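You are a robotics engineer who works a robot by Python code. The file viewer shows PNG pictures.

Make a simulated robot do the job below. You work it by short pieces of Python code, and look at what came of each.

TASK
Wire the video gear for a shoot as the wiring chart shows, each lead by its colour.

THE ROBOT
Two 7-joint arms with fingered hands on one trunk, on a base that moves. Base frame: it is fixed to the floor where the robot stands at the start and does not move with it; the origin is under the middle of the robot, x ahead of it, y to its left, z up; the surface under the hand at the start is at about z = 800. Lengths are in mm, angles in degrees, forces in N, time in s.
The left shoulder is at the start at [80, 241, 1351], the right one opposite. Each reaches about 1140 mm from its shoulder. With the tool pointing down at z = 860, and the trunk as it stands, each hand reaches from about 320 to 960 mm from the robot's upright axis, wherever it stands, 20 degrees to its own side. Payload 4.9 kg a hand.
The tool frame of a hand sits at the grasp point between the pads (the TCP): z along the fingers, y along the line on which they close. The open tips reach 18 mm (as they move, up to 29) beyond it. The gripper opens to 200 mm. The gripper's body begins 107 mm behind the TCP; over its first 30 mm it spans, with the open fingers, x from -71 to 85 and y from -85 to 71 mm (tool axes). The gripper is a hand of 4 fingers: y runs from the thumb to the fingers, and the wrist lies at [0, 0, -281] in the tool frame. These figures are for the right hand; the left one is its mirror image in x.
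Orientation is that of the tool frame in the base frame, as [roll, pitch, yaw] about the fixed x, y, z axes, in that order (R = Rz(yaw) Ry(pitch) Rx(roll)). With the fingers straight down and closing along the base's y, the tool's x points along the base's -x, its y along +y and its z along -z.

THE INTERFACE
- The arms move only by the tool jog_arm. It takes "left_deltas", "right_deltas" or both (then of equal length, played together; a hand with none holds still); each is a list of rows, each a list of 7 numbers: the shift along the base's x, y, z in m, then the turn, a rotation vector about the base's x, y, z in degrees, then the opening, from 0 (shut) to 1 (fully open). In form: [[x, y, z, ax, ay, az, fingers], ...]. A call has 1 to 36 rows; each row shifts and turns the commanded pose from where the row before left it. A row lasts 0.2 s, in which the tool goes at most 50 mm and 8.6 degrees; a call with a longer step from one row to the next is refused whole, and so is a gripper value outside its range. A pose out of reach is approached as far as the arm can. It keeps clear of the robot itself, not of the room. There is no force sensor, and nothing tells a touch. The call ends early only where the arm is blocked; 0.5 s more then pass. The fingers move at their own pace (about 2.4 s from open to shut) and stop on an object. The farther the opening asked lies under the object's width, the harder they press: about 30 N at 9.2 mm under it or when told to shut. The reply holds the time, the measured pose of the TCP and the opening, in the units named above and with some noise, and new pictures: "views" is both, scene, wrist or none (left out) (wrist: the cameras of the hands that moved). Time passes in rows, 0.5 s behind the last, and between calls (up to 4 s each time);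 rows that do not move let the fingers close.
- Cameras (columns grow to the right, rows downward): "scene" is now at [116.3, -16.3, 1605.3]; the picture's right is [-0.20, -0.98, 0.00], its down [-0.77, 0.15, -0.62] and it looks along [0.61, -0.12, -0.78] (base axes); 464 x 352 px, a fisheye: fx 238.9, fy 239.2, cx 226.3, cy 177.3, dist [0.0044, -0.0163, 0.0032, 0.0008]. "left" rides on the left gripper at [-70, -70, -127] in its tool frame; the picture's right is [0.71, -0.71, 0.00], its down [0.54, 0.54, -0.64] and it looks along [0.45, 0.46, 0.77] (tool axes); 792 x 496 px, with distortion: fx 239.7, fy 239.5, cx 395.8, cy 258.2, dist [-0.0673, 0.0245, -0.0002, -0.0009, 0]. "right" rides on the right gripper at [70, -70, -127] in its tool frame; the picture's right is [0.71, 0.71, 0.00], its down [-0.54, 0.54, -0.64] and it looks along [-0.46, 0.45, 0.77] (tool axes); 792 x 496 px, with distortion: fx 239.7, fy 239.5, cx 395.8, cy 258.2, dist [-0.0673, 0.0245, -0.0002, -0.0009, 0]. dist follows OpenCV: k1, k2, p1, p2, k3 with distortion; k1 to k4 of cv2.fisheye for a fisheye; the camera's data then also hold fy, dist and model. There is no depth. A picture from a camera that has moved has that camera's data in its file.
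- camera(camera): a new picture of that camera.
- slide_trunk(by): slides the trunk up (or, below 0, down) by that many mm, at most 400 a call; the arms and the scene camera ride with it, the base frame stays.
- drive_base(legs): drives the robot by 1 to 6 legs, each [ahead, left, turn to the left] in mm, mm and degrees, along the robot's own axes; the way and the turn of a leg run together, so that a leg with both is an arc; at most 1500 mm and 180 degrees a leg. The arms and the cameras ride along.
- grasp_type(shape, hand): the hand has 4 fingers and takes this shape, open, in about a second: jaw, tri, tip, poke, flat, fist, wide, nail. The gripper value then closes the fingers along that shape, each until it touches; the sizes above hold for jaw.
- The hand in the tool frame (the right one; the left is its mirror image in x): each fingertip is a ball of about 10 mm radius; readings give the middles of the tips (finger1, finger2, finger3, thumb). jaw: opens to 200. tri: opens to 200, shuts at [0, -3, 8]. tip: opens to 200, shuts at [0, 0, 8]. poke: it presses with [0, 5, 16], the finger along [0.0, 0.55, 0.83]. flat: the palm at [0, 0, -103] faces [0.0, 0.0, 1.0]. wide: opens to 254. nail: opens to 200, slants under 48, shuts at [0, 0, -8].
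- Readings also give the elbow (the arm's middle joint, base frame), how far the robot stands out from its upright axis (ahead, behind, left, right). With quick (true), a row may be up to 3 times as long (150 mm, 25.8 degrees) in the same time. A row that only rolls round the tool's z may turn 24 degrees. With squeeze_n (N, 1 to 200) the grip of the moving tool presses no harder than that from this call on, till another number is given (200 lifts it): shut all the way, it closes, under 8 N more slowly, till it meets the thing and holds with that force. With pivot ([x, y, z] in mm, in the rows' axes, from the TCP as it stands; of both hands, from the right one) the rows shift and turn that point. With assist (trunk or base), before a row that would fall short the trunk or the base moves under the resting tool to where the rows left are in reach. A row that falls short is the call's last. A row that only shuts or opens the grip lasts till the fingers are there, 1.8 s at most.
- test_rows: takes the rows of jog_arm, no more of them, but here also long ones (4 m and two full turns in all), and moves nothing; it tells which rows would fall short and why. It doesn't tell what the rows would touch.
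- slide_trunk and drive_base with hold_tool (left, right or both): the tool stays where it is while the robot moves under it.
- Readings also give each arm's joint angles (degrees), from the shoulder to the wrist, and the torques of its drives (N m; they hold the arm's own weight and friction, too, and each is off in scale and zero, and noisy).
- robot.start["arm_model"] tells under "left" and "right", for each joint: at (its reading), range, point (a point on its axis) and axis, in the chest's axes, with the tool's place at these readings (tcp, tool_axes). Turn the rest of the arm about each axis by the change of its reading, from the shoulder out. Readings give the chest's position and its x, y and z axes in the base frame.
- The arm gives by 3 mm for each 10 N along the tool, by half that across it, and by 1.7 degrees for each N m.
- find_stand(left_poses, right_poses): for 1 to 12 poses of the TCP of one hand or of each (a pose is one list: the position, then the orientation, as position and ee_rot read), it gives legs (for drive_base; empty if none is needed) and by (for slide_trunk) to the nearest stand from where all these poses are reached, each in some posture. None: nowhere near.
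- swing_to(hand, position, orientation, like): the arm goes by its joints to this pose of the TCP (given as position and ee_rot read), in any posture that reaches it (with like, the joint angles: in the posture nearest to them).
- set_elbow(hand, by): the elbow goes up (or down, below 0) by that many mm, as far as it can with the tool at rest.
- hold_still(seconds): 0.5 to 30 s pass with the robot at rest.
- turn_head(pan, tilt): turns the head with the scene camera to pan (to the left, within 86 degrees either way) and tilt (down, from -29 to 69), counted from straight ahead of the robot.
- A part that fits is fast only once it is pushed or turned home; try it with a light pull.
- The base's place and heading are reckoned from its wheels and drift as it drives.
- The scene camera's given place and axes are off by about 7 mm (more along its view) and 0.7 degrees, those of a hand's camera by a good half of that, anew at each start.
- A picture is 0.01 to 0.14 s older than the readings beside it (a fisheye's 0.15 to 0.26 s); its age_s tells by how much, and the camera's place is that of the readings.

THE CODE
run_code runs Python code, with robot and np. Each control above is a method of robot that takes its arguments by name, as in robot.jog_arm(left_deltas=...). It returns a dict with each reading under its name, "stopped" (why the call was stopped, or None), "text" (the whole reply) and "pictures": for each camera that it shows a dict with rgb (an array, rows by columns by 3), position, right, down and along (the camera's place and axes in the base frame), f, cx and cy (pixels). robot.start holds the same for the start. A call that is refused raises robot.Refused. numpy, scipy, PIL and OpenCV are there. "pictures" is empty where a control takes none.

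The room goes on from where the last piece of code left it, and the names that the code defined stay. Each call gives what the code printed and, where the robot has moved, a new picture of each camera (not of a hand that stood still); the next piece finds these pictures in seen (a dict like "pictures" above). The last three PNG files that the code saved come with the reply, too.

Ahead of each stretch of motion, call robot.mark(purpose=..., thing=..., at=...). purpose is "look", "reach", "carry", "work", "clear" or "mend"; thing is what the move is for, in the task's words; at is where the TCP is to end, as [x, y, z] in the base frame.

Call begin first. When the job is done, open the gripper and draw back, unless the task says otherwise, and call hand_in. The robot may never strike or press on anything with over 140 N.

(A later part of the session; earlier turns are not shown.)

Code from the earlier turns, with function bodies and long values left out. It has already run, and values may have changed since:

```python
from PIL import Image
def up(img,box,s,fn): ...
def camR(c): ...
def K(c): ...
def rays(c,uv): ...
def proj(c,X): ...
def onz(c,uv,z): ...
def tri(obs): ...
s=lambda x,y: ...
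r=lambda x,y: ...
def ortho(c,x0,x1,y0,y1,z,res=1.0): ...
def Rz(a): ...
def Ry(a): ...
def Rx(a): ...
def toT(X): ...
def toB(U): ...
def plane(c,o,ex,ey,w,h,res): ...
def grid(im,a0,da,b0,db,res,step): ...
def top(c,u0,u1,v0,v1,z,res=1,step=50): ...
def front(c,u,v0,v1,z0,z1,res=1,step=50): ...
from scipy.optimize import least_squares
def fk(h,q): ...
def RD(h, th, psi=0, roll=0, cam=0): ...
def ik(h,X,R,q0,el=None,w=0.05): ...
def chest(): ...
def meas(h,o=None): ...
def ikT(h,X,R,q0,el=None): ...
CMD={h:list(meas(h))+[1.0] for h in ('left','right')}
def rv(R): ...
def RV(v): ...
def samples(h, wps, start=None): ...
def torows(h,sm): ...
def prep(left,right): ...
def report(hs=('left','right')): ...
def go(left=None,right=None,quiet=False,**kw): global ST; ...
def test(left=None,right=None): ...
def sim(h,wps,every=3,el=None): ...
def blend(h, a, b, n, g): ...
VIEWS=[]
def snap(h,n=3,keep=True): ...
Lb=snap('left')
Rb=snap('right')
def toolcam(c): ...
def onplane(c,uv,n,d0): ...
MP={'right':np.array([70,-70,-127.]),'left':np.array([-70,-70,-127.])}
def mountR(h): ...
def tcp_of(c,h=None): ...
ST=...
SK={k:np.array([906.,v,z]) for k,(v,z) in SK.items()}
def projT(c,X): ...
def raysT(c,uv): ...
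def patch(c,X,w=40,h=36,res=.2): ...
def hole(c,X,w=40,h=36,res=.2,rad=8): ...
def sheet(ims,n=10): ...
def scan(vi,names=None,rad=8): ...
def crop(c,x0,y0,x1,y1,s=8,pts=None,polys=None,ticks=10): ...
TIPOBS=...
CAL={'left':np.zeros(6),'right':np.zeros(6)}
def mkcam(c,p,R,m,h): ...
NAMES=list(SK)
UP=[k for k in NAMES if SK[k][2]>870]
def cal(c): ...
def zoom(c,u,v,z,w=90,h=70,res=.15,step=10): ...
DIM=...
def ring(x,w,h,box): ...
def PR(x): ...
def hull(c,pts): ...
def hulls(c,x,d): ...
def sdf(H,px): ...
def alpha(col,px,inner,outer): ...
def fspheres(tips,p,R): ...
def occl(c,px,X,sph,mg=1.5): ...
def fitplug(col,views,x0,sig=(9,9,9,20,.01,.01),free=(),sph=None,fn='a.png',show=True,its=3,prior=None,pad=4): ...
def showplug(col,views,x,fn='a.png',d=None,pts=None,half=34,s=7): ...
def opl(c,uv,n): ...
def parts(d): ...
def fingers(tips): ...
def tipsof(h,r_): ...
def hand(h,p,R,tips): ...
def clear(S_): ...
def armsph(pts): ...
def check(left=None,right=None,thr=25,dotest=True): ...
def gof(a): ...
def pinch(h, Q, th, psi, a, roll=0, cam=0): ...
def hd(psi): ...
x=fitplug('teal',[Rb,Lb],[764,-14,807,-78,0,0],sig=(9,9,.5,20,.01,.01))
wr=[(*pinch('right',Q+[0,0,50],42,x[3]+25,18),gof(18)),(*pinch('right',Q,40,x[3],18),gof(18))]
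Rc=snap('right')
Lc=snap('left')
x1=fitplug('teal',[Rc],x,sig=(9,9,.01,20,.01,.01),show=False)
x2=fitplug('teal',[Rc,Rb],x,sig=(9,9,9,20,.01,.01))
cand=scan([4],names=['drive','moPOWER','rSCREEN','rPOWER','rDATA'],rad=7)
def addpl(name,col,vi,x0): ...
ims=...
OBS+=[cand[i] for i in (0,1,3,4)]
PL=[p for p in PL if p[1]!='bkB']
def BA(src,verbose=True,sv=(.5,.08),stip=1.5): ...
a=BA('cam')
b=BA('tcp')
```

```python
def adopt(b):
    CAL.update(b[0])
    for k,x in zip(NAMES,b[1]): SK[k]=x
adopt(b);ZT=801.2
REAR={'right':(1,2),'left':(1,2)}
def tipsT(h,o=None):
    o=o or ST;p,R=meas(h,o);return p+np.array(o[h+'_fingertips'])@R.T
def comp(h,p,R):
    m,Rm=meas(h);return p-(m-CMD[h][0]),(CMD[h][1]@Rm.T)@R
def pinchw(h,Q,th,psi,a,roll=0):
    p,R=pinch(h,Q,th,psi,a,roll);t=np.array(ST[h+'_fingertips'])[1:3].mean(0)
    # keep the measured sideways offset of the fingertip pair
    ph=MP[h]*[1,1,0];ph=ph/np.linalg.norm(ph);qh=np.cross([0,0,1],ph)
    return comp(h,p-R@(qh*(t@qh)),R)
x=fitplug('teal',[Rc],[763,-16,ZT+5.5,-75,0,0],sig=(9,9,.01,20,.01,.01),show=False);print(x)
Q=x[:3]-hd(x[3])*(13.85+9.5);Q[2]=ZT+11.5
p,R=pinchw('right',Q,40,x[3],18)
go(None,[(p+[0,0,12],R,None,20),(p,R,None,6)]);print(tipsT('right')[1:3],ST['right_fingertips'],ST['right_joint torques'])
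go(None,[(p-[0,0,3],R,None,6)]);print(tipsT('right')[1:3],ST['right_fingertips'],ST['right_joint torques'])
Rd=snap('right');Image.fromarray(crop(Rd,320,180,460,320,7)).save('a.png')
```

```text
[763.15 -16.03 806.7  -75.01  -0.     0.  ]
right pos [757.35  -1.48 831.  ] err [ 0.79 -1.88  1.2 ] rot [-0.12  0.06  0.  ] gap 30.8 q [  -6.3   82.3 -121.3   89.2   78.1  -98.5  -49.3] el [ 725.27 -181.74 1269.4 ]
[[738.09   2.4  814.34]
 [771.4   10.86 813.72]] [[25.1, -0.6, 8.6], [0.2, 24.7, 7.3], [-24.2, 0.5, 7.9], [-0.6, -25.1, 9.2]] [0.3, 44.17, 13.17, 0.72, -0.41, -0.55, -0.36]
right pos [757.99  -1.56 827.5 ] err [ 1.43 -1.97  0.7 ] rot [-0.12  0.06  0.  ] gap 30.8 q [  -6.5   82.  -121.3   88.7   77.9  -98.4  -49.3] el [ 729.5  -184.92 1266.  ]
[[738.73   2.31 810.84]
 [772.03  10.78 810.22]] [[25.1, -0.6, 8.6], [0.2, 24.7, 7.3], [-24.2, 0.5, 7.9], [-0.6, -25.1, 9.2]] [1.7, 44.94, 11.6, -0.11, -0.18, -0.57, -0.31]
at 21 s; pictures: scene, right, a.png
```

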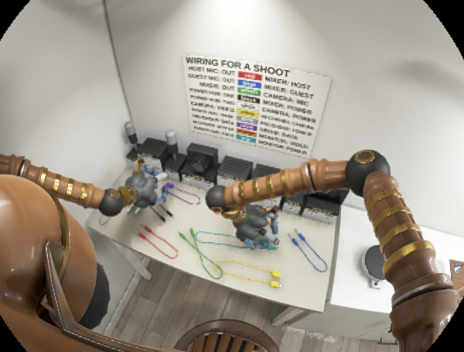

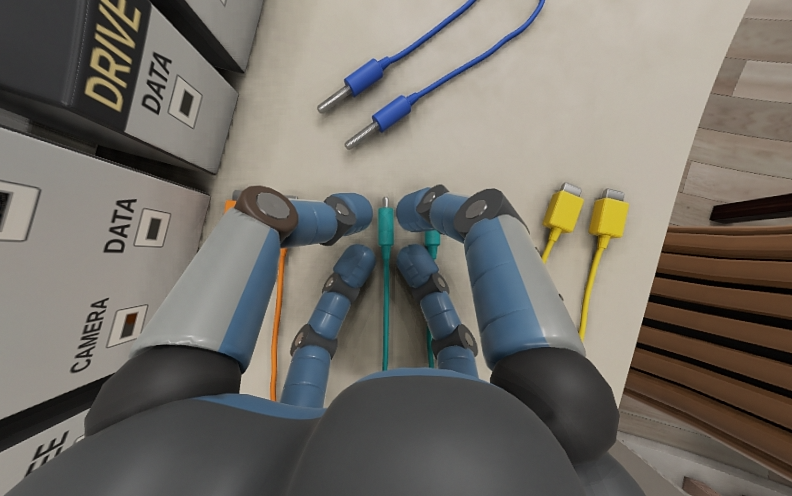

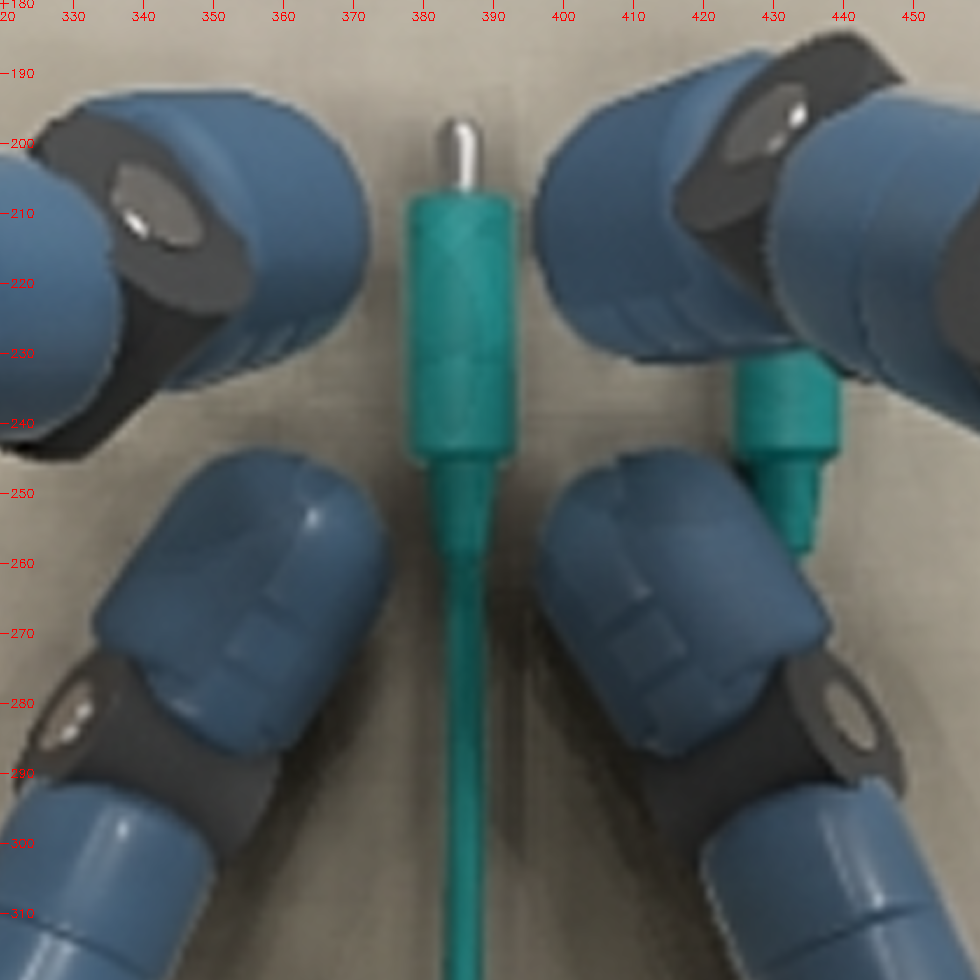

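```python
def dmove(h,d,step=6,g=None,**kw):
    w=[(CMD[h][0]+np.array(d,float),None,g,step)];return go(**{h:w},**kw)
dmove('right',[0,0,-2.5]);print(tipsT('right')[1:3],ST['right_fingertips'],ST['right_joint torques'])
Re=snap('right');print(tcp_of(Rd)[0],tcp_of(Re)[0]);Image.fromarray(crop(Re,320,180,460,320,7)).save('a.png')
```

```text
right pos [756.68  -2.69 826.8 ] err [ 0.12 -3.1   2.5 ] rot [-0.04 -0.   -0.1 ] gap 30.8 q [  -6.4   81.9 -121.3   88.9   77.8  -98.3  -49.2] el [ 729.5  -184.92 1266.  ]
[[738.68   0.7  810.56]
 [771.94   9.92 809.18]] [[25.1, -0.6, 8.6], [0.1, 23.3, 7.5], [-25.2, -0.2, 8.2], [-0.6, -25.1, 9.2]] [1.87, 42.05, 10.8, 1.16, -0.02, -0.27, -0.22]
[757.78  -2.63 825.15] [758.07  -2.06 825.95]
at 22 s; pictures: scene, a.png
```

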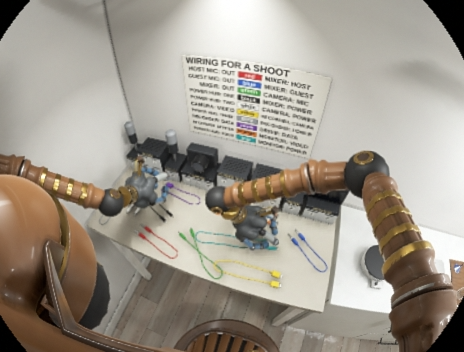

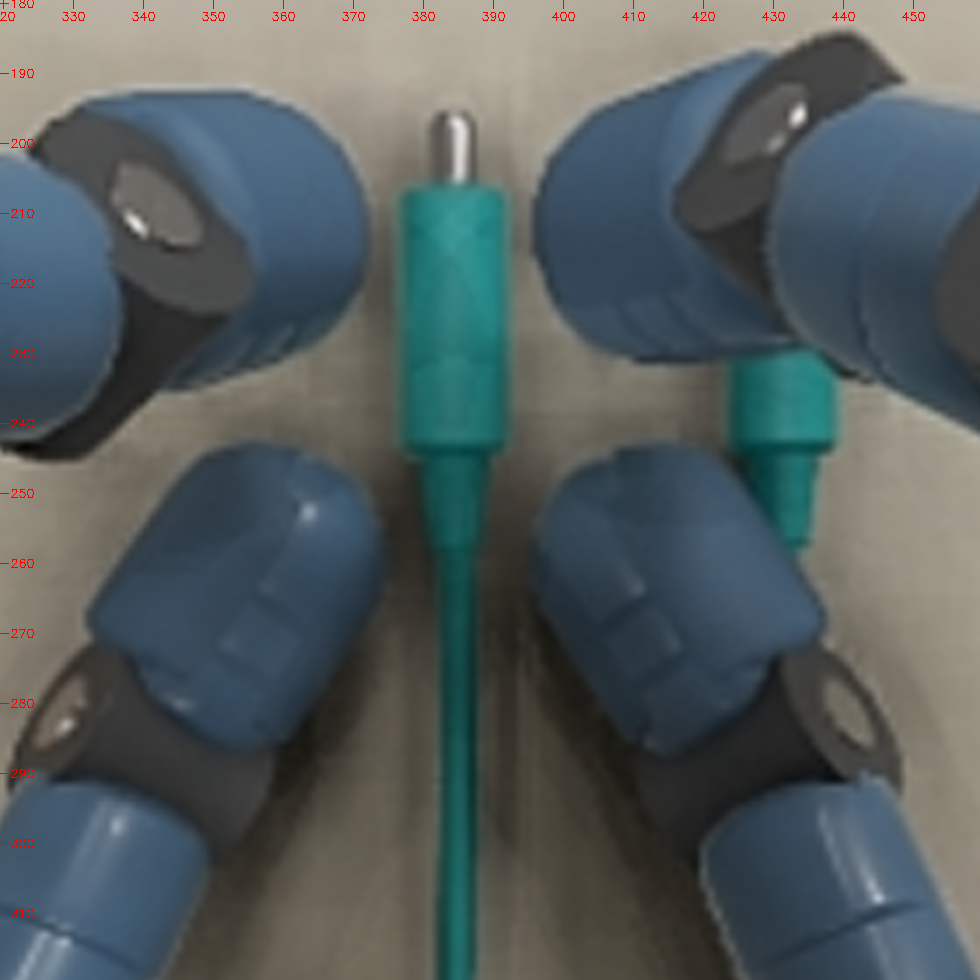

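```python
go(None,[(CMD['right'][0]+[0,0,-1.5],None,None),(None,None,0),(None,None,0)],squeeze_n=20);print(tipsT('right')[1:3],ST['right_fingertips'],ST['right_joint torques'])
Rf=snap('right');Image.fromarray(crop(Rf,320,180,460,320,7)).save('a.png')
```

```text
right pos [756.26  -2.37 825.3 ] err [-0.3  -2.78  2.5 ] rot [-0.12  0.06 -0.1 ] gap 1.0 q [  -6.5   81.6 -121.5   88.7   77.7  -98.2  -49.2] el [ 726.04 -184.19 1262.3 ]
[[747.19  -3.31 813.38]
 [763.21   1.12 813.52]] [[10.5, 1.3, 8.4], [0.2, 12.5, 8.3], [-11.6, 0.8, 8.0], [-0.1, -9.5, 8.6]] [0.19, 43.11, 11.9, 0.15, -0.19, -0.7, -0.31]
at 24 s; pictures: scene, right, a.png
```

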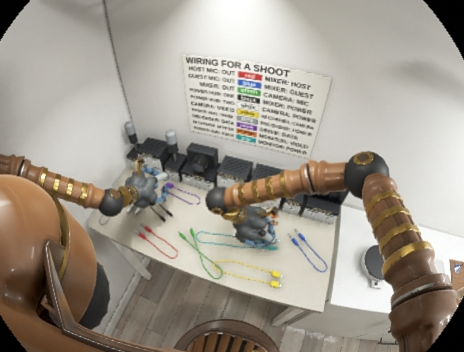

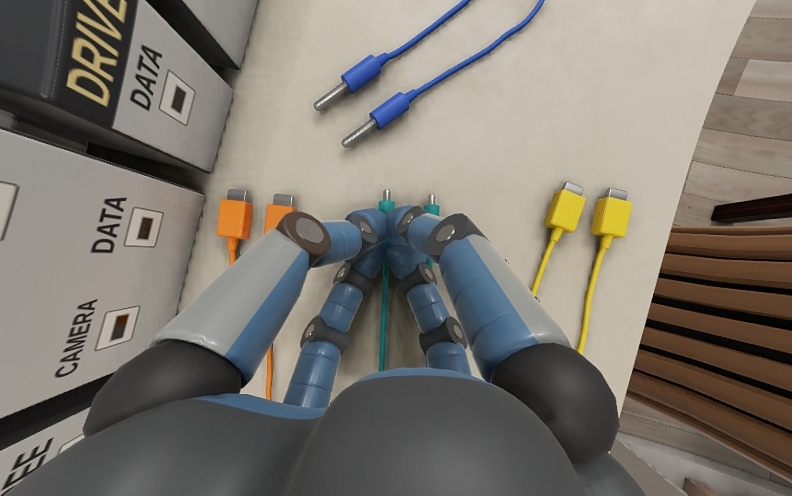

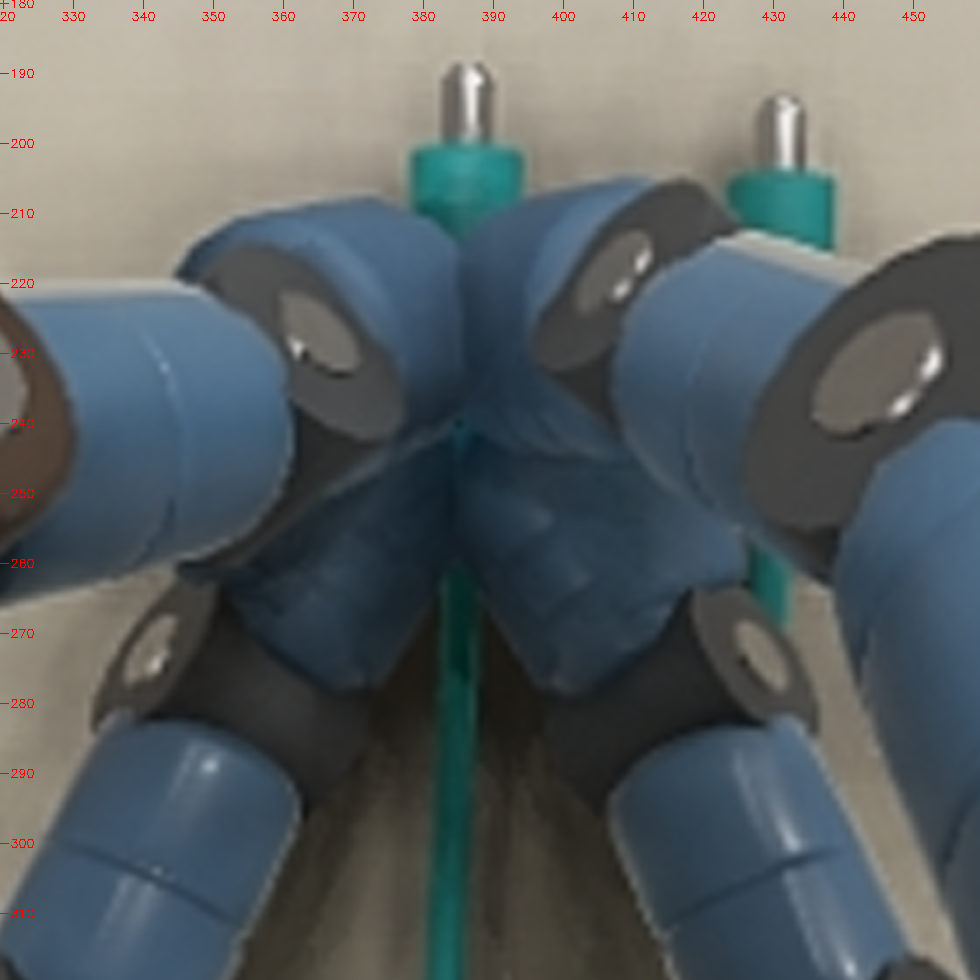

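```python
robot.mark(purpose="mend",thing="teal lead, first plug",at=toB(CMD['right'][0]+hd(-75)*14).tolist())
x=fitplug('teal',[Rf],[764,-20,ZT+5.5,-75,0,0],sig=(9,9,.01,20,.01,.01),show=False);print(x)
p,R=pinch('right',[*(x[:3]-hd(x[3])*(13.85-0.5))[:2],ZT+10+7],44,-75,18.3)
off=np.array([0.7,-2.3,1.0])   # mean reading minus command here
go(None,[(CMD['right'][0]+[0,0,8],None,0,8),(CMD['right'][0]+[0,0,14],None,gof(18.3),6),(p-off,R,None,8,4)])
Rg=snap('right');x=fitplug('teal',[Rg],x,sig=(9,9,.01,20,.01,.01),show=False);print(x,tipsT('right')[1:3])
Image.fromarray(crop(Rg,320,180,460,320,7)).save('a.png')
```

```text
[761.21 -20.7  806.7  -77.72   0.     0.  ]
right pos [762.81 -14.88 835.7 ] err [ 3.17 -2.18  0.03] rot [ 0.05 -0.12  0.21] gap 31.8 q [  -7.2   82.2 -122.5   88.4   77.8 -101.4  -49.3] el [ 727.23 -178.58 1265.2 ]
[759.89 -20.02 806.7  -78.04   0.     0.  ] [[743.91 -13.1  816.71]
 [778.73  -3.2  817.64]]
at 25 s; pictures: scene, right, a.png
```

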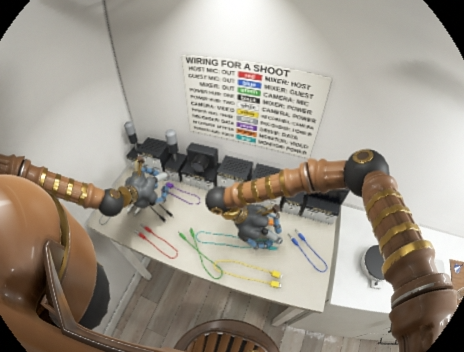

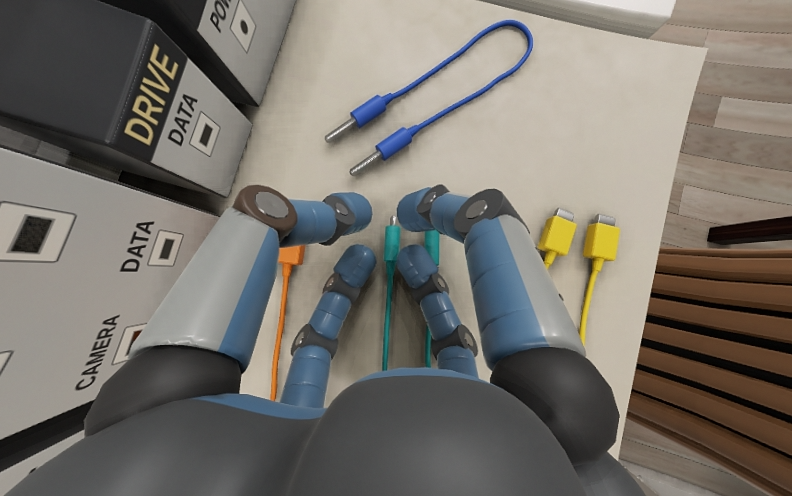

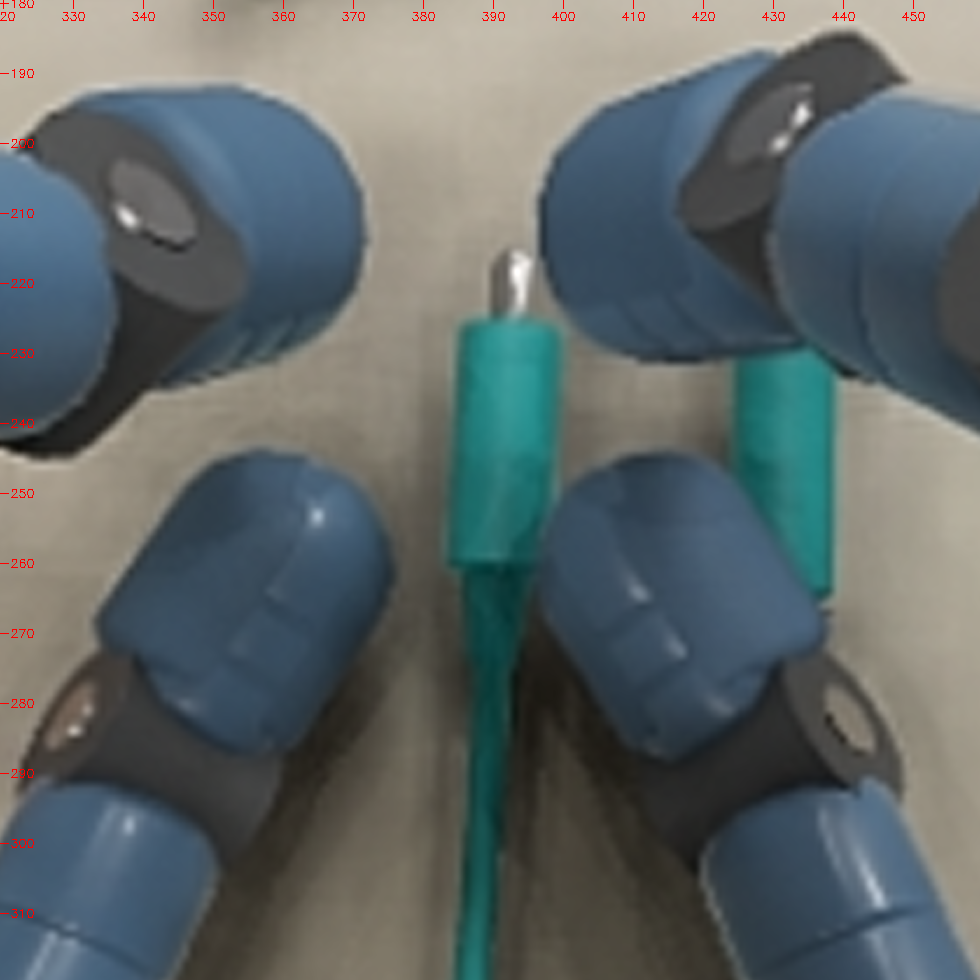

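```python
def fl(psi,f=0,l=0,z=0): return Rz(psi)@np.array([f,l,z],float)
def rel(h,c,x,a):
    # plug's rear face relative to the middle of the two lower tips: ahead, left, up in the plug's heading; from one view
    p,R=c['tcp'];ph=MP[h]*[1,1,0];ph=ph/np.linalg.norm(ph);Q=p+R@(-a*ph+[0,0,8])
    return Rz(-x[3])@(x[:3]-hd(x[3])*13.85-Q)
print(rel('right',Rg,x,18.3))
cg=cal(Rg);p,R=Rg['tcp'];print(projT(cg,p+tipsof('right',25.9)@R.T))
p0=CMD['right'][0].copy();ps=-77
R=RD('right',44,ps)
go(None,[(p0+fl(ps,-6,0,-2),R,None,6),(p0+fl(ps,-6,0,-7.7),None,None,4),(p0+fl(ps,-6,-8,-7.7),None,None,4),(p0+fl(ps,0,-5.5,-7.7),None,None,4),(p0+fl(ps,0,-3.5,-7.7),None,None,4)])
Rg=snap('right');x=fitplug('teal',[Rg],x,sig=(9,9,.01,20,.01,.01),show=False);print(x,rel('right',Rg,x,18.3),tipsT('right')[1:3],ST['right_fingertips'])
Image.fromarray(crop(Rg,320,180,460,320,7)).save('a.png')
```

```text
[ -1.82  -3.53 -10.54]
[[412.82 214.24]
 [410.39 258.02]
 [360.72 257.75]
 [355.65 213.98]]
right pos [757.6  -15.32 829.7 ] err [ 1.36 -1.83  1.73] rot [-0.05  0.07  0.26] gap 31.8 q [  -7.6   81.1 -122.5   86.9   78.4 -101.3  -48.4] el [ 726.46 -174.97 1261.7 ]
[758.96 -20.56 806.7  -78.49  -0.     0.  ] [-0.84  0.55 -4.53] [[737.94 -11.87 812.11]
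 [773.84  -4.22 811.56]] [[25.2, -0.5, 7.8], [0.3, 25.6, 7.2], [-25.5, -0.5, 8.1], [0.3, -26.3, 7.8]]
at 27 s; pictures: scene, right, a.png
```

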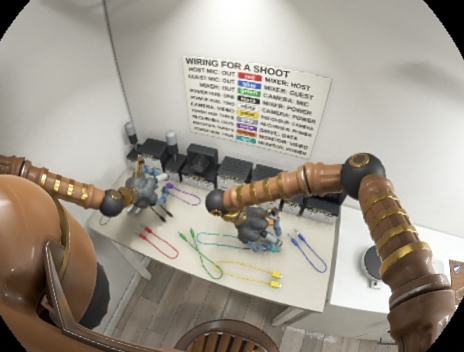

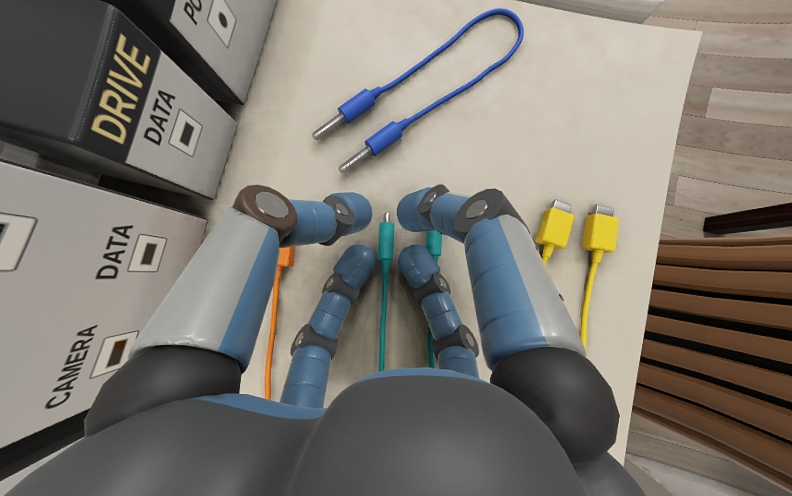

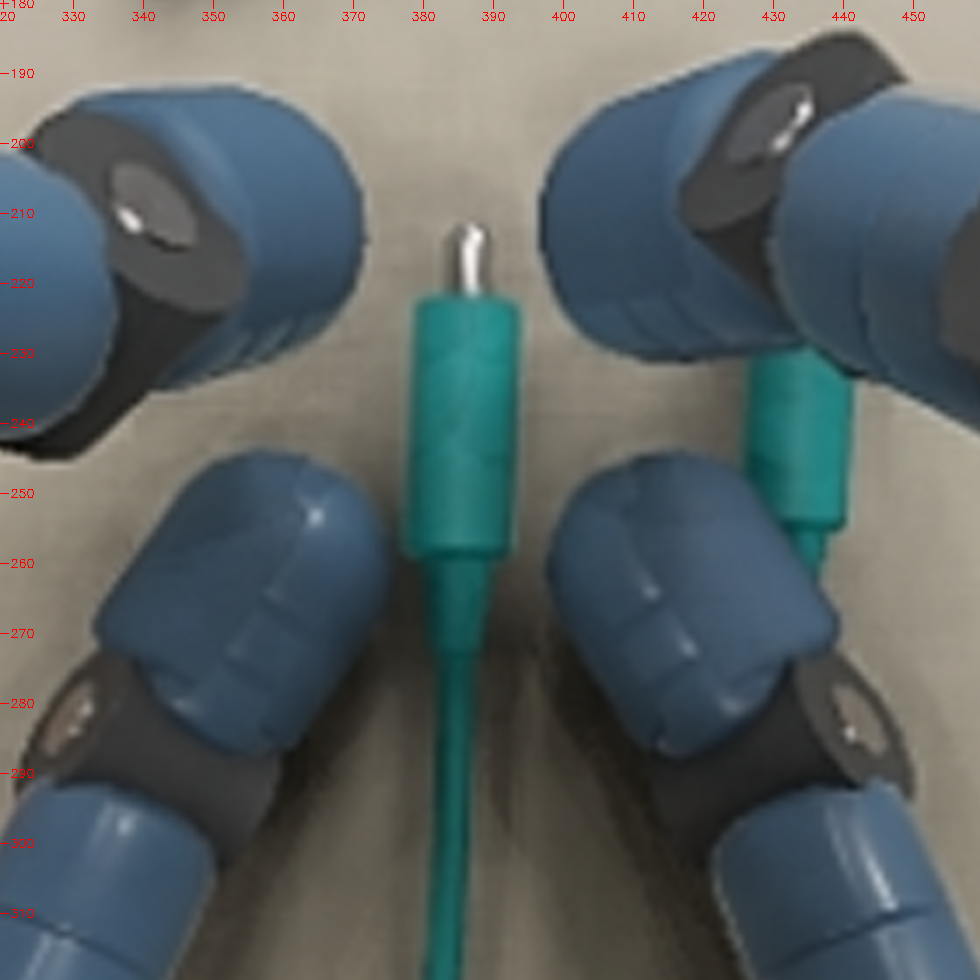

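```python
p0=CMD['right'][0].copy()
go(None,[(p0+fl(ps,.6,0.5,-3.5),None,None),(None,None,None),(None,None,0)],squeeze_n=20);print(tipsT('right')[1:3],ST['right_fingertips'])
Rh=snap('right')
robot.mark(purpose="carry",thing="teal lead, first plug",at=toB(SK['moPOWER']-[20,0,-18]).tolist())
dmove('right',[0,0,34],8);print(ST['right_fingertips'])
Ri=snap('right');Image.fromarray(np.hstack([crop(Rh,330,180,450,310,6),crop(Ri,330,180,450,310,6)])).save('a.png')
```

```text
right pos [757.85 -15.75 827.3 ] err [ 1.   -1.79  2.83] rot [-0.24  0.01  0.46] gap 0.0 q [  -7.7   80.9 -122.6   86.6   78.2 -101.2  -48.4] el [ 723.79 -175.17 1261.1 ]
[[741.87 -16.8  812.55]
 [766.41 -16.95 812.08]] [[8.9, 3.7, 13.5], [2.5, 19.8, 8.7], [-11.6, 0.2, 13.1], [0.3, -9.9, 12.5]]
right pos [758.08 -13.4  858.5 ] err [1.22 0.56 0.03] rot [-0.08 -0.13  0.36] gap 0.0 q [  -6.8   84.3 -121.2   90.1   80.6 -102.9  -47.8] el [ 728.77 -180.58 1281.4 ]
[[7.2, 4.4, 12.0], [2.7, 18.2, 9.2], [-9.8, 1.4, 11.4], [-0.1, -6.5, 11.4]]
at 31 s; pictures: scene, right, a.png
```

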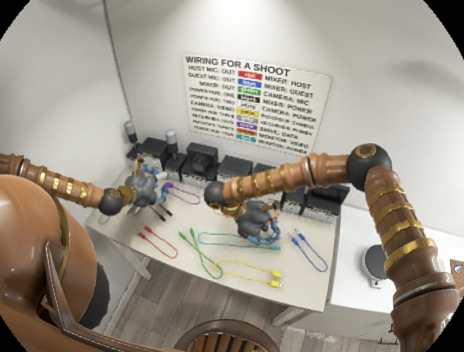

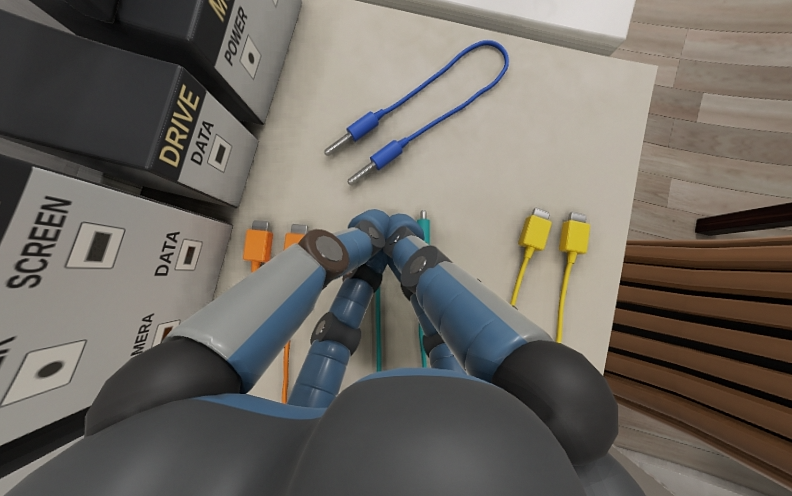

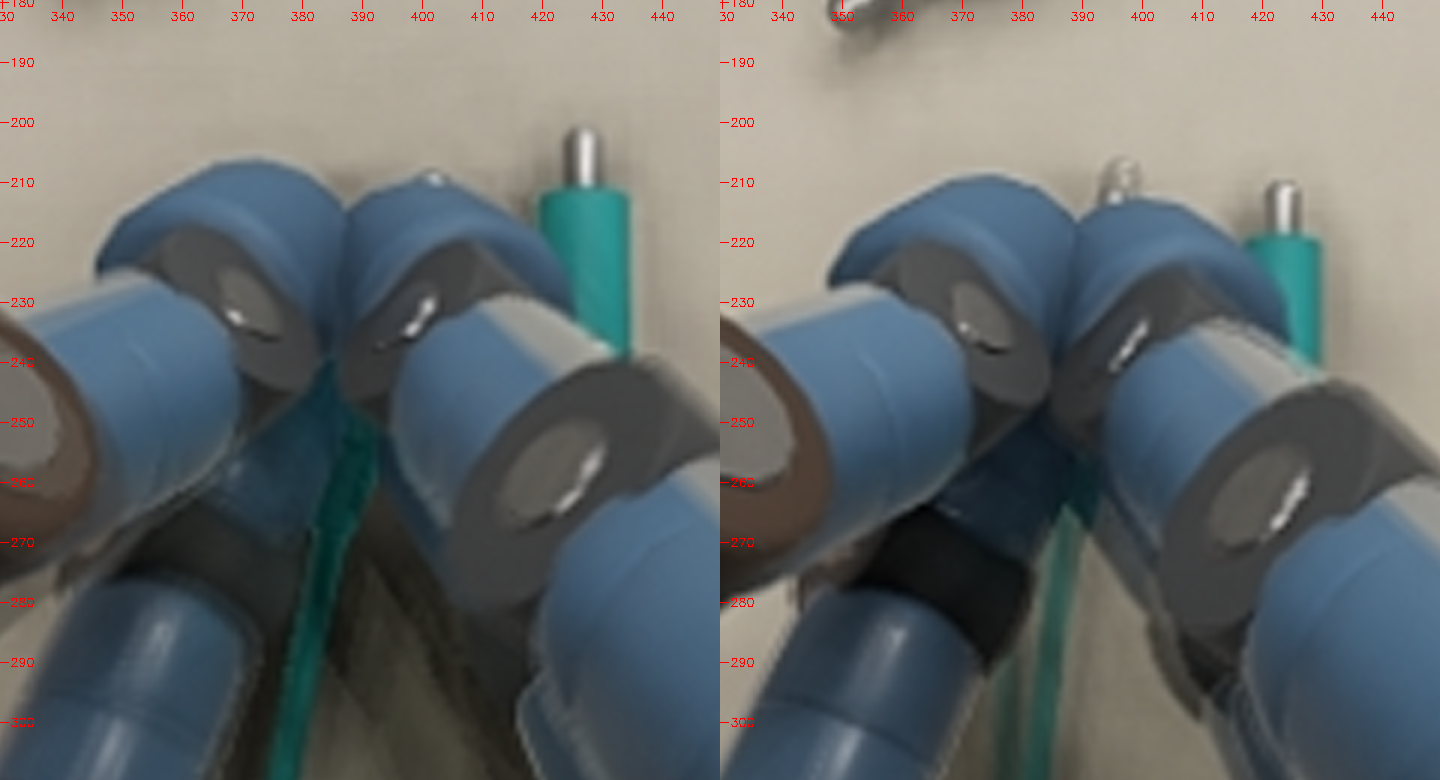

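```python
robot.mark(purpose="mend",thing="teal lead, first plug",at=toB(CMD['right'][0]-[0,0,30]).tolist())
go(None,[(CMD['right'][0]+[0,0,-4],RD('right',46,ps),gof(18.3)),(None,None,None)],squeeze_n=200);print(ST['right_fingertips'])
Rj=snap('right');x=fitplug('teal',[Rj],x,sig=(9,9,.01,20,.01,.01),show=False);print(x,rel('right',Rj,x,18.3))
Image.fromarray(crop(Rj,320,180,460,320,6,polys=hulls(cal(Rj),x,DIM['dc']))).save('a.png')
```

```text
right pos [757.39 -14.97 856.3 ] err [ 0.54 -1.02  1.83] rot [-0.11 -0.23  0.46] gap 30.8 q [  -8.1   83.5 -122.    88.5   80.6 -104.   -47.7] el [ 729.24 -172.6  1277.1 ]
[[24.6, 0.9, 8.0], [-0.1, 24.9, 8.3], [-26.2, 0.1, 8.0], [-0.1, -25.5, 8.3]]
[754.56 -22.43 806.7  -92.11  -0.     0.  ] [  0.37  -0.76 -30.86]
at 32 s; pictures: scene, right, a.png
```

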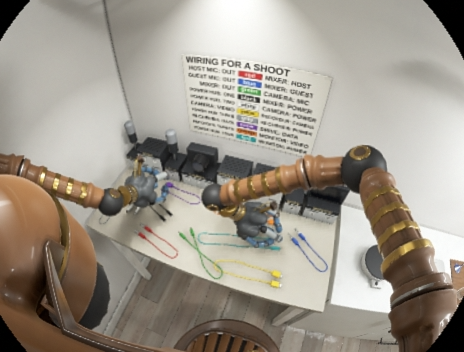

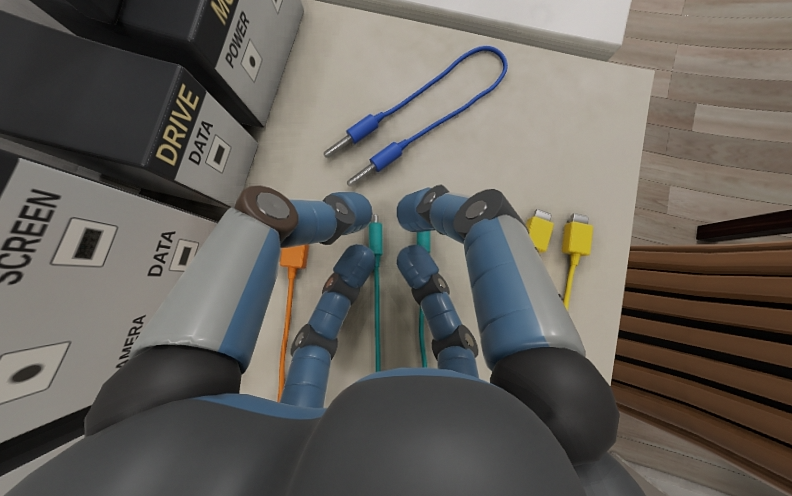

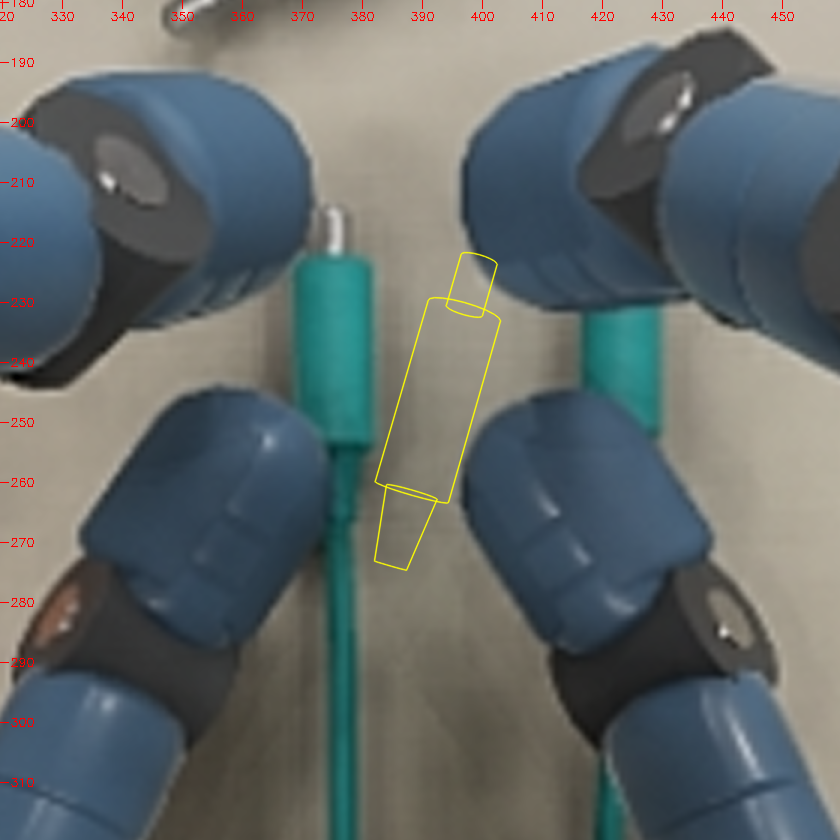

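```python
def frompx(c,rear,front,z):
    a,b=toT(onz(cal(c),[rear,front],z));d=b-a;return np.r_[(a+b)/2,np.degrees(np.arctan2(d[1],d[0])),0,0]
FLAT=(9,9,.01,20,.01,.01)
x=fitplug('teal',[Rj],frompx(Rj,(376,253),(375,223),ZT+5.5),sig=FLAT,show=False);e=rel('right',Rj,x,18.3);print(x,e)
def Qof(h,a,st=None):
    p,R=(st or CMD[h])[:2];ph=MP[h]*[1,1,0];ph=ph/np.linalg.norm(ph);return p+R@(-a*ph+[0,0,8])
ps=x[3];Q=Qof('right',18.3)+fl(ps,e[0]+4.5,e[1]);Q[2]=809.5
p,R=pinch('right',Q,46,ps,18.3)
go(None,[(p+[0,0,12],R,None,10),(p,None,None,6)])
Rk=snap('right');x=fitplug('teal',[Rk],x,sig=FLAT,show=False);print(x,rel('right',Rk,x,18.3),ST['right_fingertips'])
Image.fromarray(crop(Rk,320,180,460,320,6,polys=hulls(cal(Rk),x,DIM['dc']))).save('a.png')
```

```text
[770.77 -25.15 806.7  -75.01   0.     0.  ] [  6.34  10.04 -30.86]
right pos [770.22 -24.54 829.9 ] err [ 0.63 -2.77  1.68] rot [-0.22  0.09 -0.33] gap 31.3 q [  -8.    81.7 -123.6   86.    77.8 -102.2  -50.5] el [ 725.4  -171.64 1261.8 ]
[770.3  -25.58 806.7  -75.05  -0.     0.  ] [-5.93 -0.18 -4.46] [[26.4, 0.7, 8.6], [-0.1, 24.9, 8.3], [-24.4, -0.5, 7.8], [-0.1, -25.5, 8.3]]
at 34 s; pictures: scene, right, a.png
```

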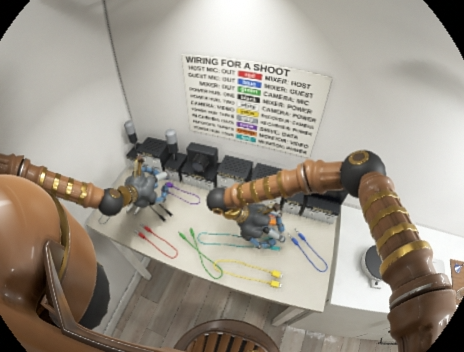

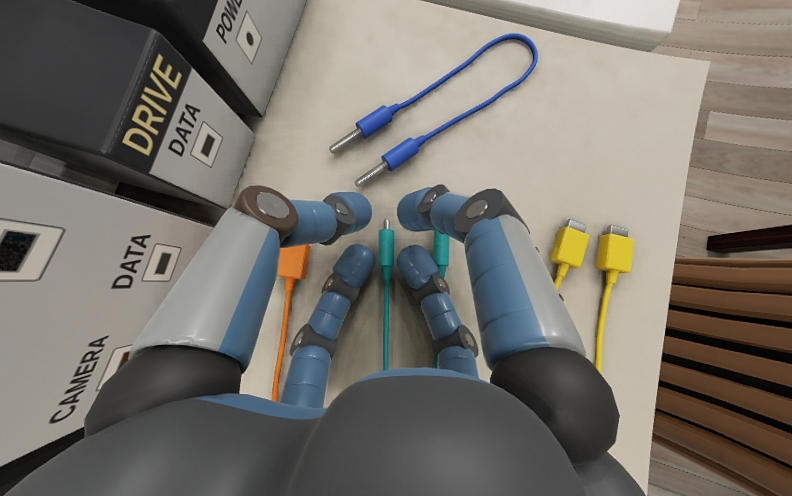

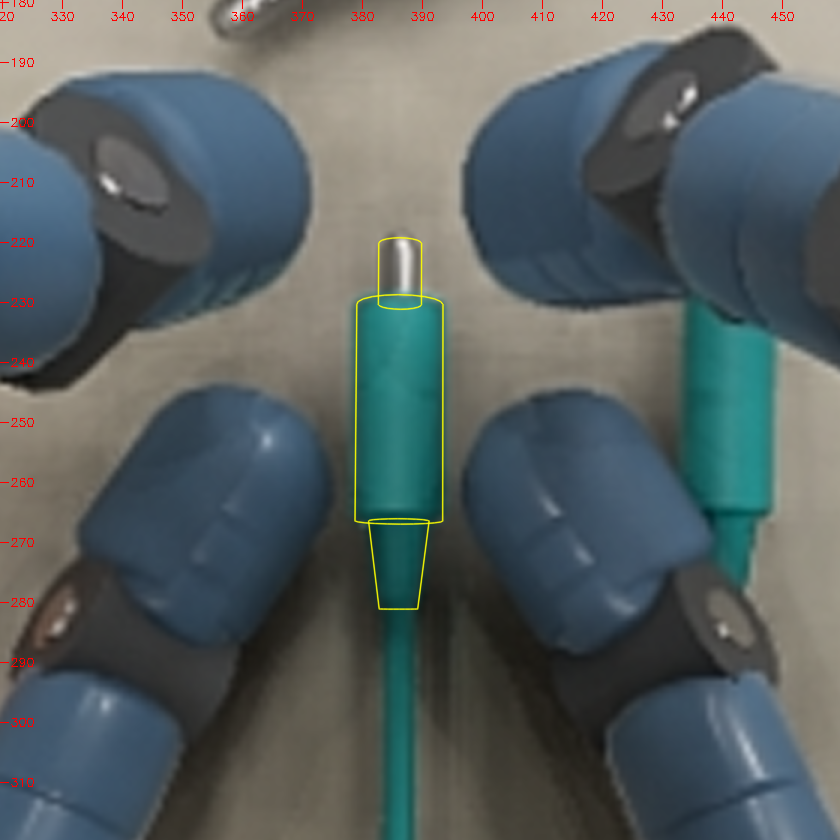

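```python
p0=CMD['right'][0].copy()
go(None,[(p0+fl(ps,-1.2,-.2,-1.5),None,None),(p0+fl(ps,-1.2,-.2,-3.5),None,None),(p0+fl(ps,-1.2,-.2,-4),None,17.5/200)]);print(tipsT('right')[1:3],ST['right_fingertips'])
Rh=snap('right')
robot.mark(purpose="carry",thing="teal lead, first plug",at=toB(SK['moPOWER']-[20,0,-18]).tolist())
dmove('right',[0,0,34],8);print(ST['right_fingertips'])
Ri=snap('right');Image.fromarray(np.hstack([crop(Rh,330,180,450,310,6),crop(Ri,330,180,450,310,6)])).save('a.png')
```

```text
right pos [770.35 -22.02 825.  ] err [ 1.26 -1.35  0.78] rot [-0.35  0.09  0.02] gap 16.8 q [  -8.5   81.4 -124.2   85.3   77.9 -101.5  -50.5] el [ 723.97 -166.9  1258.9 ]
[[755.21 -22.24 810.89]
 [783.24 -15.93 810.86]] [[18.1, 0.3, 8.1], [1.3, 19.4, 7.1], [-18.4, -1.5, 7.9], [-0.1, -18.5, 8.0]]
right pos [768.74 -21.47 859.4 ] err [-0.35 -0.8   1.18] rot [-0.28  0.02  0.02] gap 16.1 q [  -7.2   83.8 -122.2   88.6   79.1 -103.8  -50. ] el [ 727.44 -176.6  1280.  ]
[[17.6, -0.2, 9.0], [0.8, 18.5, 8.8], [-19.7, -0.6, 8.0], [0.4, -19.2, 9.0]]
at 36 s; pictures: scene, right, a.png
```

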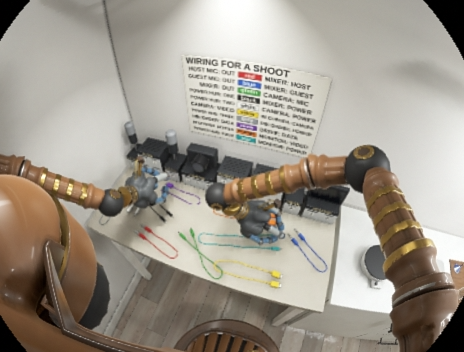

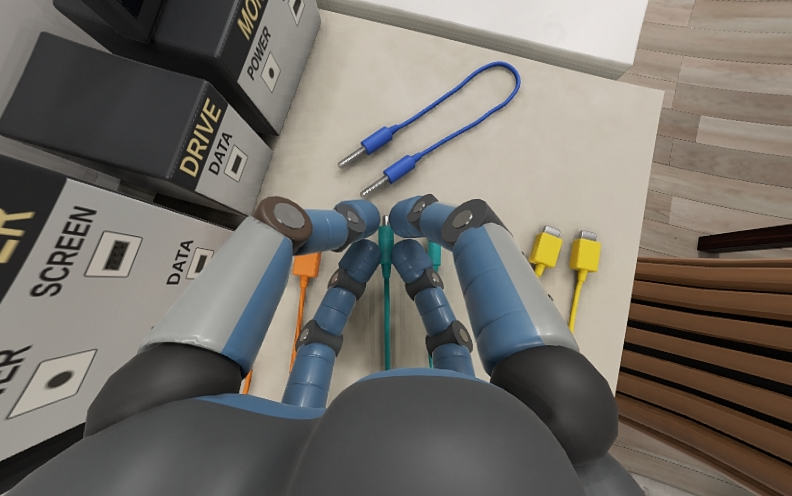

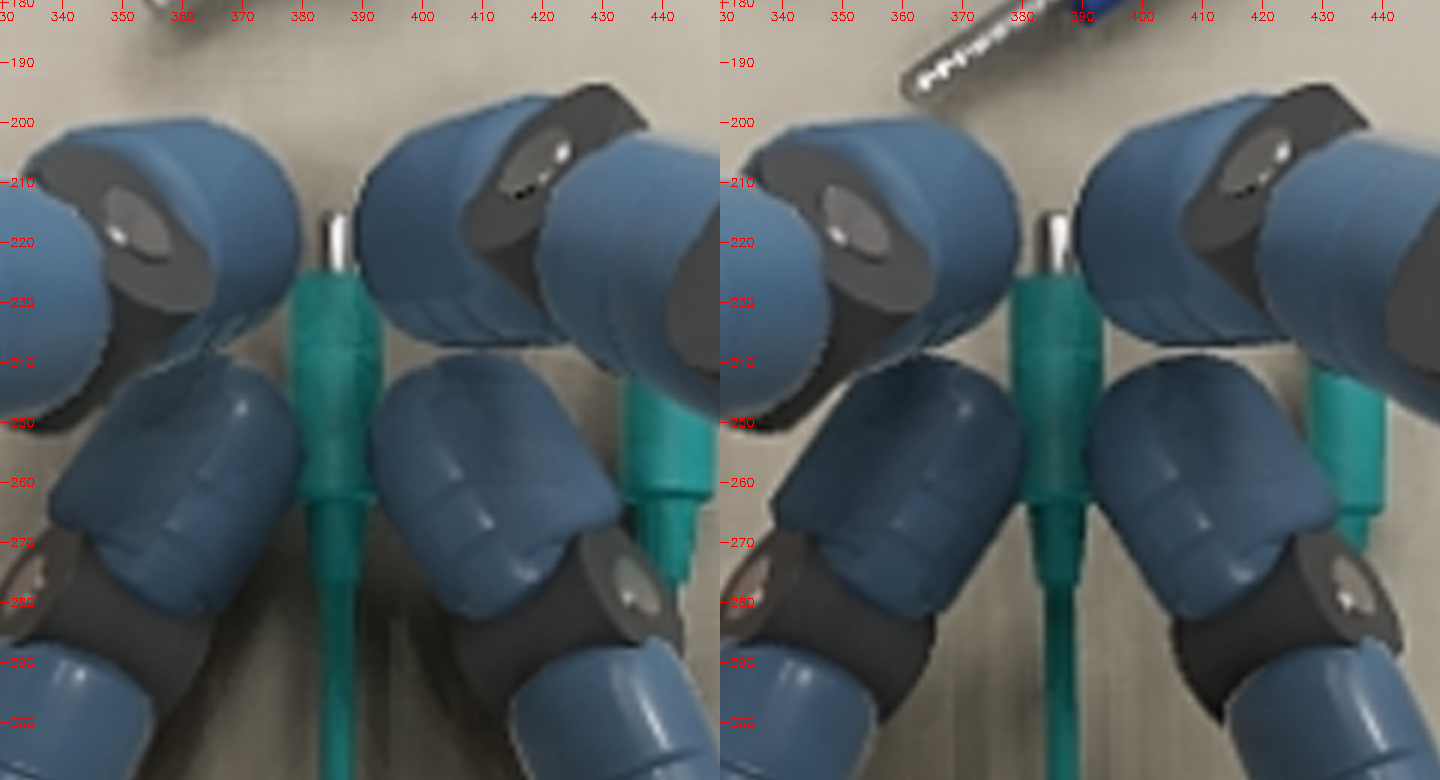

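```python
def vis(h,pose,X,other,g=None):
    c=mkcam(Lb,pose[0],pose[1],CAL[h],h);uv=projT(c,X);r_=10+100*(CMD[h][2] if g is None else g)
    S_=np.r_[hand(h,*pose[:2],tipsof(h,r_))[:-3],other];o_=toT(c['position']);d=(X-o_)/np.linalg.norm(X-o_);v=S_[:,:3]-o_;t=v@d
    m=(np.sqrt(np.maximum((v**2).sum(1)-t**2,0))-S_[:,3])[(t>20)&(t<np.linalg.norm(X-o_))].min()
    print('px',uv[0],'free',round(m,1),'px/mm',[float(np.linalg.norm(projT(c,X+e)-uv).round(2)) for e in np.eye(3)],'elev',np.degrees(np.arcsin(-d[2])).round(),'cam',o_)
AH=14.1
Sx=SK['moPOWER'];Q=Sx+[-30-14,0,5.5]
pr=pinch('right',Q,46,0,AH)
oth=hand('right',*pr,tipsof('right',19))
for pos,th,psi,ro in [([835,70,860],55,-20,0),([840,40,850],55,-25,-15),([835,30,845],60,-25,-25),([830,0,850],60,-30,-30)]:
    pl=(np.array(pos,float),RD('left',th,psi,ro));vis('left',pl,Sx-[14,0,0],oth)
    a=hand('left',*pl,tipsof('left',30));print('   gap',(np.linalg.norm(a[:,None,:3]-oth[None,:,:3],axis=2)-a[:,None,3]-oth[None,:,3]).min().round(),min((v[0].round(),k) for k,v in clear(a).items()))
```

```text
px [592.94 124.28] free 2.4 px/mm [1.02, 0.95, 1.23] elev 34.0 cam [ 788.61   88.9  1012.04]
   gap 107.0 (np.float64(23.0), 'table')
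px [531.16 145.59] free 4.4 px/mm [0.95, 0.66, 1.0] elev 32.0 cam [812.04  98.47 996.37]
   gap 92.0 (np.float64(5.0), 'table')
px [504.36 164.63] free 6.4 px/mm [0.87, 0.52, 0.91] elev 27.0 cam [804.8  114.57 977.52]
   gap 79.0 (np.float64(-8.0), 'table')
px [467.62 160.1 ] free 5.8 px/mm [0.91, 0.53, 0.89] elev 29.0 cam [812.94  96.67 976.45]
   gap 52.0 (np.float64(-6.0), 'table')
at 36 s; pictures: none, as the robot has not moved
```

```python
def observe(h,X,other,n=6000,seed=0,gap=40,zc=25,rng=None):
    rs=np.random.RandomState(seed);s_=1 if h=='left' else -1;best=(-1,);r_=10+100*CMD[h][2]
    H0=hand(h,np.zeros(3),np.eye(3),tipsof(h,r_))
    lo=np.array([-110,110,-10,45,-40,-30.]);hi=np.array([-20,300,80,70,20,25.])
    for i in range(n):
        y=lo+(hi-lo)*rs.rand(6) if i<n/2 or best[0]<0 else np.clip(best[1]+(hi-lo)*rs.randn(6)*.05,lo,hi)
        p=X+y[:3]*[1,s_,1];R=RD(h,y[3],s_*y[4],s_*y[5]);c=mkcam(Lb,p,R,CAL[h],h);uv=projT(c,np.r_[[X],X+np.eye(3)])
        if not(45<uv[0,0]<747 and 40<uv[0,1]<450): continue
        J=(uv[1:]-uv[0]).T;sc=abs(np.linalg.det(J[:,[0,2]]))**.5
        if sc<=best[0]: continue
        a=np.c_[p+H0[:,:3]@R.T,H0[:,3]]
        if min(v[0] for v in clear(a).values())<zc or a[:,0].max()>870: continue
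        if (np.linalg.norm(a[:,None,:3]-other[None,:,:3],axis=2)-a[:,None,3]-other[None,:,3]).min()<gap: continue
        o_=toT(c['position']);ok=True
        for Y,S_,mg in ((X,a[:-3],9),(X,other,1.5)):
            d=(Y-o_)/np.linalg.norm(Y-o_);v=S_[:,:3]-o_;t=v@d;k=(t>20)&(t<np.linalg.norm(Y-o_))
            if k.any() and (np.sqrt(np.maximum((v**2).sum(1)-t**2,0))-S_[:,3])[k].min()<mg: ok=False
        if ok: best=(sc,y,p,R)
    print(best[:2]);vis(h,best[2:],X,other);return best[2],best[3]
pl=observe('left',Sx-[16,0,0],oth)
```

```text
(np.float64(2.0170982326179754), array([-102.86,  234.9 ,   32.11,   56.66,   -3.74,   17.5 ]))
px [744.79  55.76] free 1.7 px/mm [1.31, 2.91, 3.1] elev 35.0 cam [ 728.6    52.58 1015.91]
at 36 s; pictures: none, as the robot has not moved
```

```python
pl=(Sx+[-105,235,35],RD('left',57,-4,12));vis('left',pl,Sx-[14,0,0],oth);vis('left',pl,Sx,oth)
wr=[(*pinch('right',[800,-60,872],46,-45,AH),None,25,6),(*pinch('right',Q+[-15,0,6],46,-5,AH),None,25,6),(*pr,None,10,4)]
wl=[(np.array([780,330,930.]),None,None,25),(pl[0]+[0,60,25],None,None,25),(*pl,None,15,4)]
check(wl,wr,dotest=False)
robot.mark(purpose="carry",thing="teal lead, first plug",at=toB(pr[0]).tolist())
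go(wl,wr);Rm=snap('right');Lm=snap('left');print(ST['right_fingertips'])
m=projT(cal(Lm),Sx-[20,0,0])[0].astype(int)
Image.fromarray(np.hstack([crop(Rm,330,160,450,290,6),crop(Lm,m[0]-70,m[1]-65,m[0]+60,m[1]+65,6)])).save('a.png')
```

```text
px [696.44 109.26] free 0.7 px/mm [1.15, 1.82, 2.01] elev 35.0 cam [ 742.37   67.05 1021.99]
px [688.05  96.03] free 2.4 px/mm [1.09, 1.76, 1.97] elev 35.0 cam [ 742.37   67.05 1021.99]
{'hands': (107.0, 17.0), ('right', 'drive'): (23.1, 17.0, 59.0), ('right', 'mon'): (12.9, 17.0, 5.0)}
left qmin [  16.   90. -147.  129.  -23.  -96. -106.    0.] qmax [  81.  100. -143.  140.    8.  -47.  -87.    0.] end [  16.   90. -147.  129.    8.  -96.  -92.    0.]
right qmin [  -5.   83. -131.   92.   12. -105. -108.    0.] qmax [  35.   84. -121.  124.   74.  -74.  -53.    0.] end [  35.   84. -131.  122.   12.  -74. -108.    0.]
left pos [798.22  93.02 877.2 ] err [-1.38  0.52  2.52] rot [-0.04 -0.14  0.18] gap 40.5 q [  43.1   67.4 -133.   130.4  -11.2  -96.3 -129.2] el [ 612.34  469.04 1155.2 ]
right pos [ 862.92 -144.57  862.  ] err [-1.72 -2.07  1.12] rot [-0.06 -0.13  0.06] gap 16.1 q [  28.8   90.7 -136.2  123.3   13.9  -73.6  -98.4] el [ 699.05 -454.17 1325.5 ]
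[[17.6, -0.2, 9.0], [0.2, 17.8, 7.4], [-18.5, 0.1, 8.1], [0.4, -19.2, 9.0]]
at 41 s; pictures: scene, right, left, a.png
```

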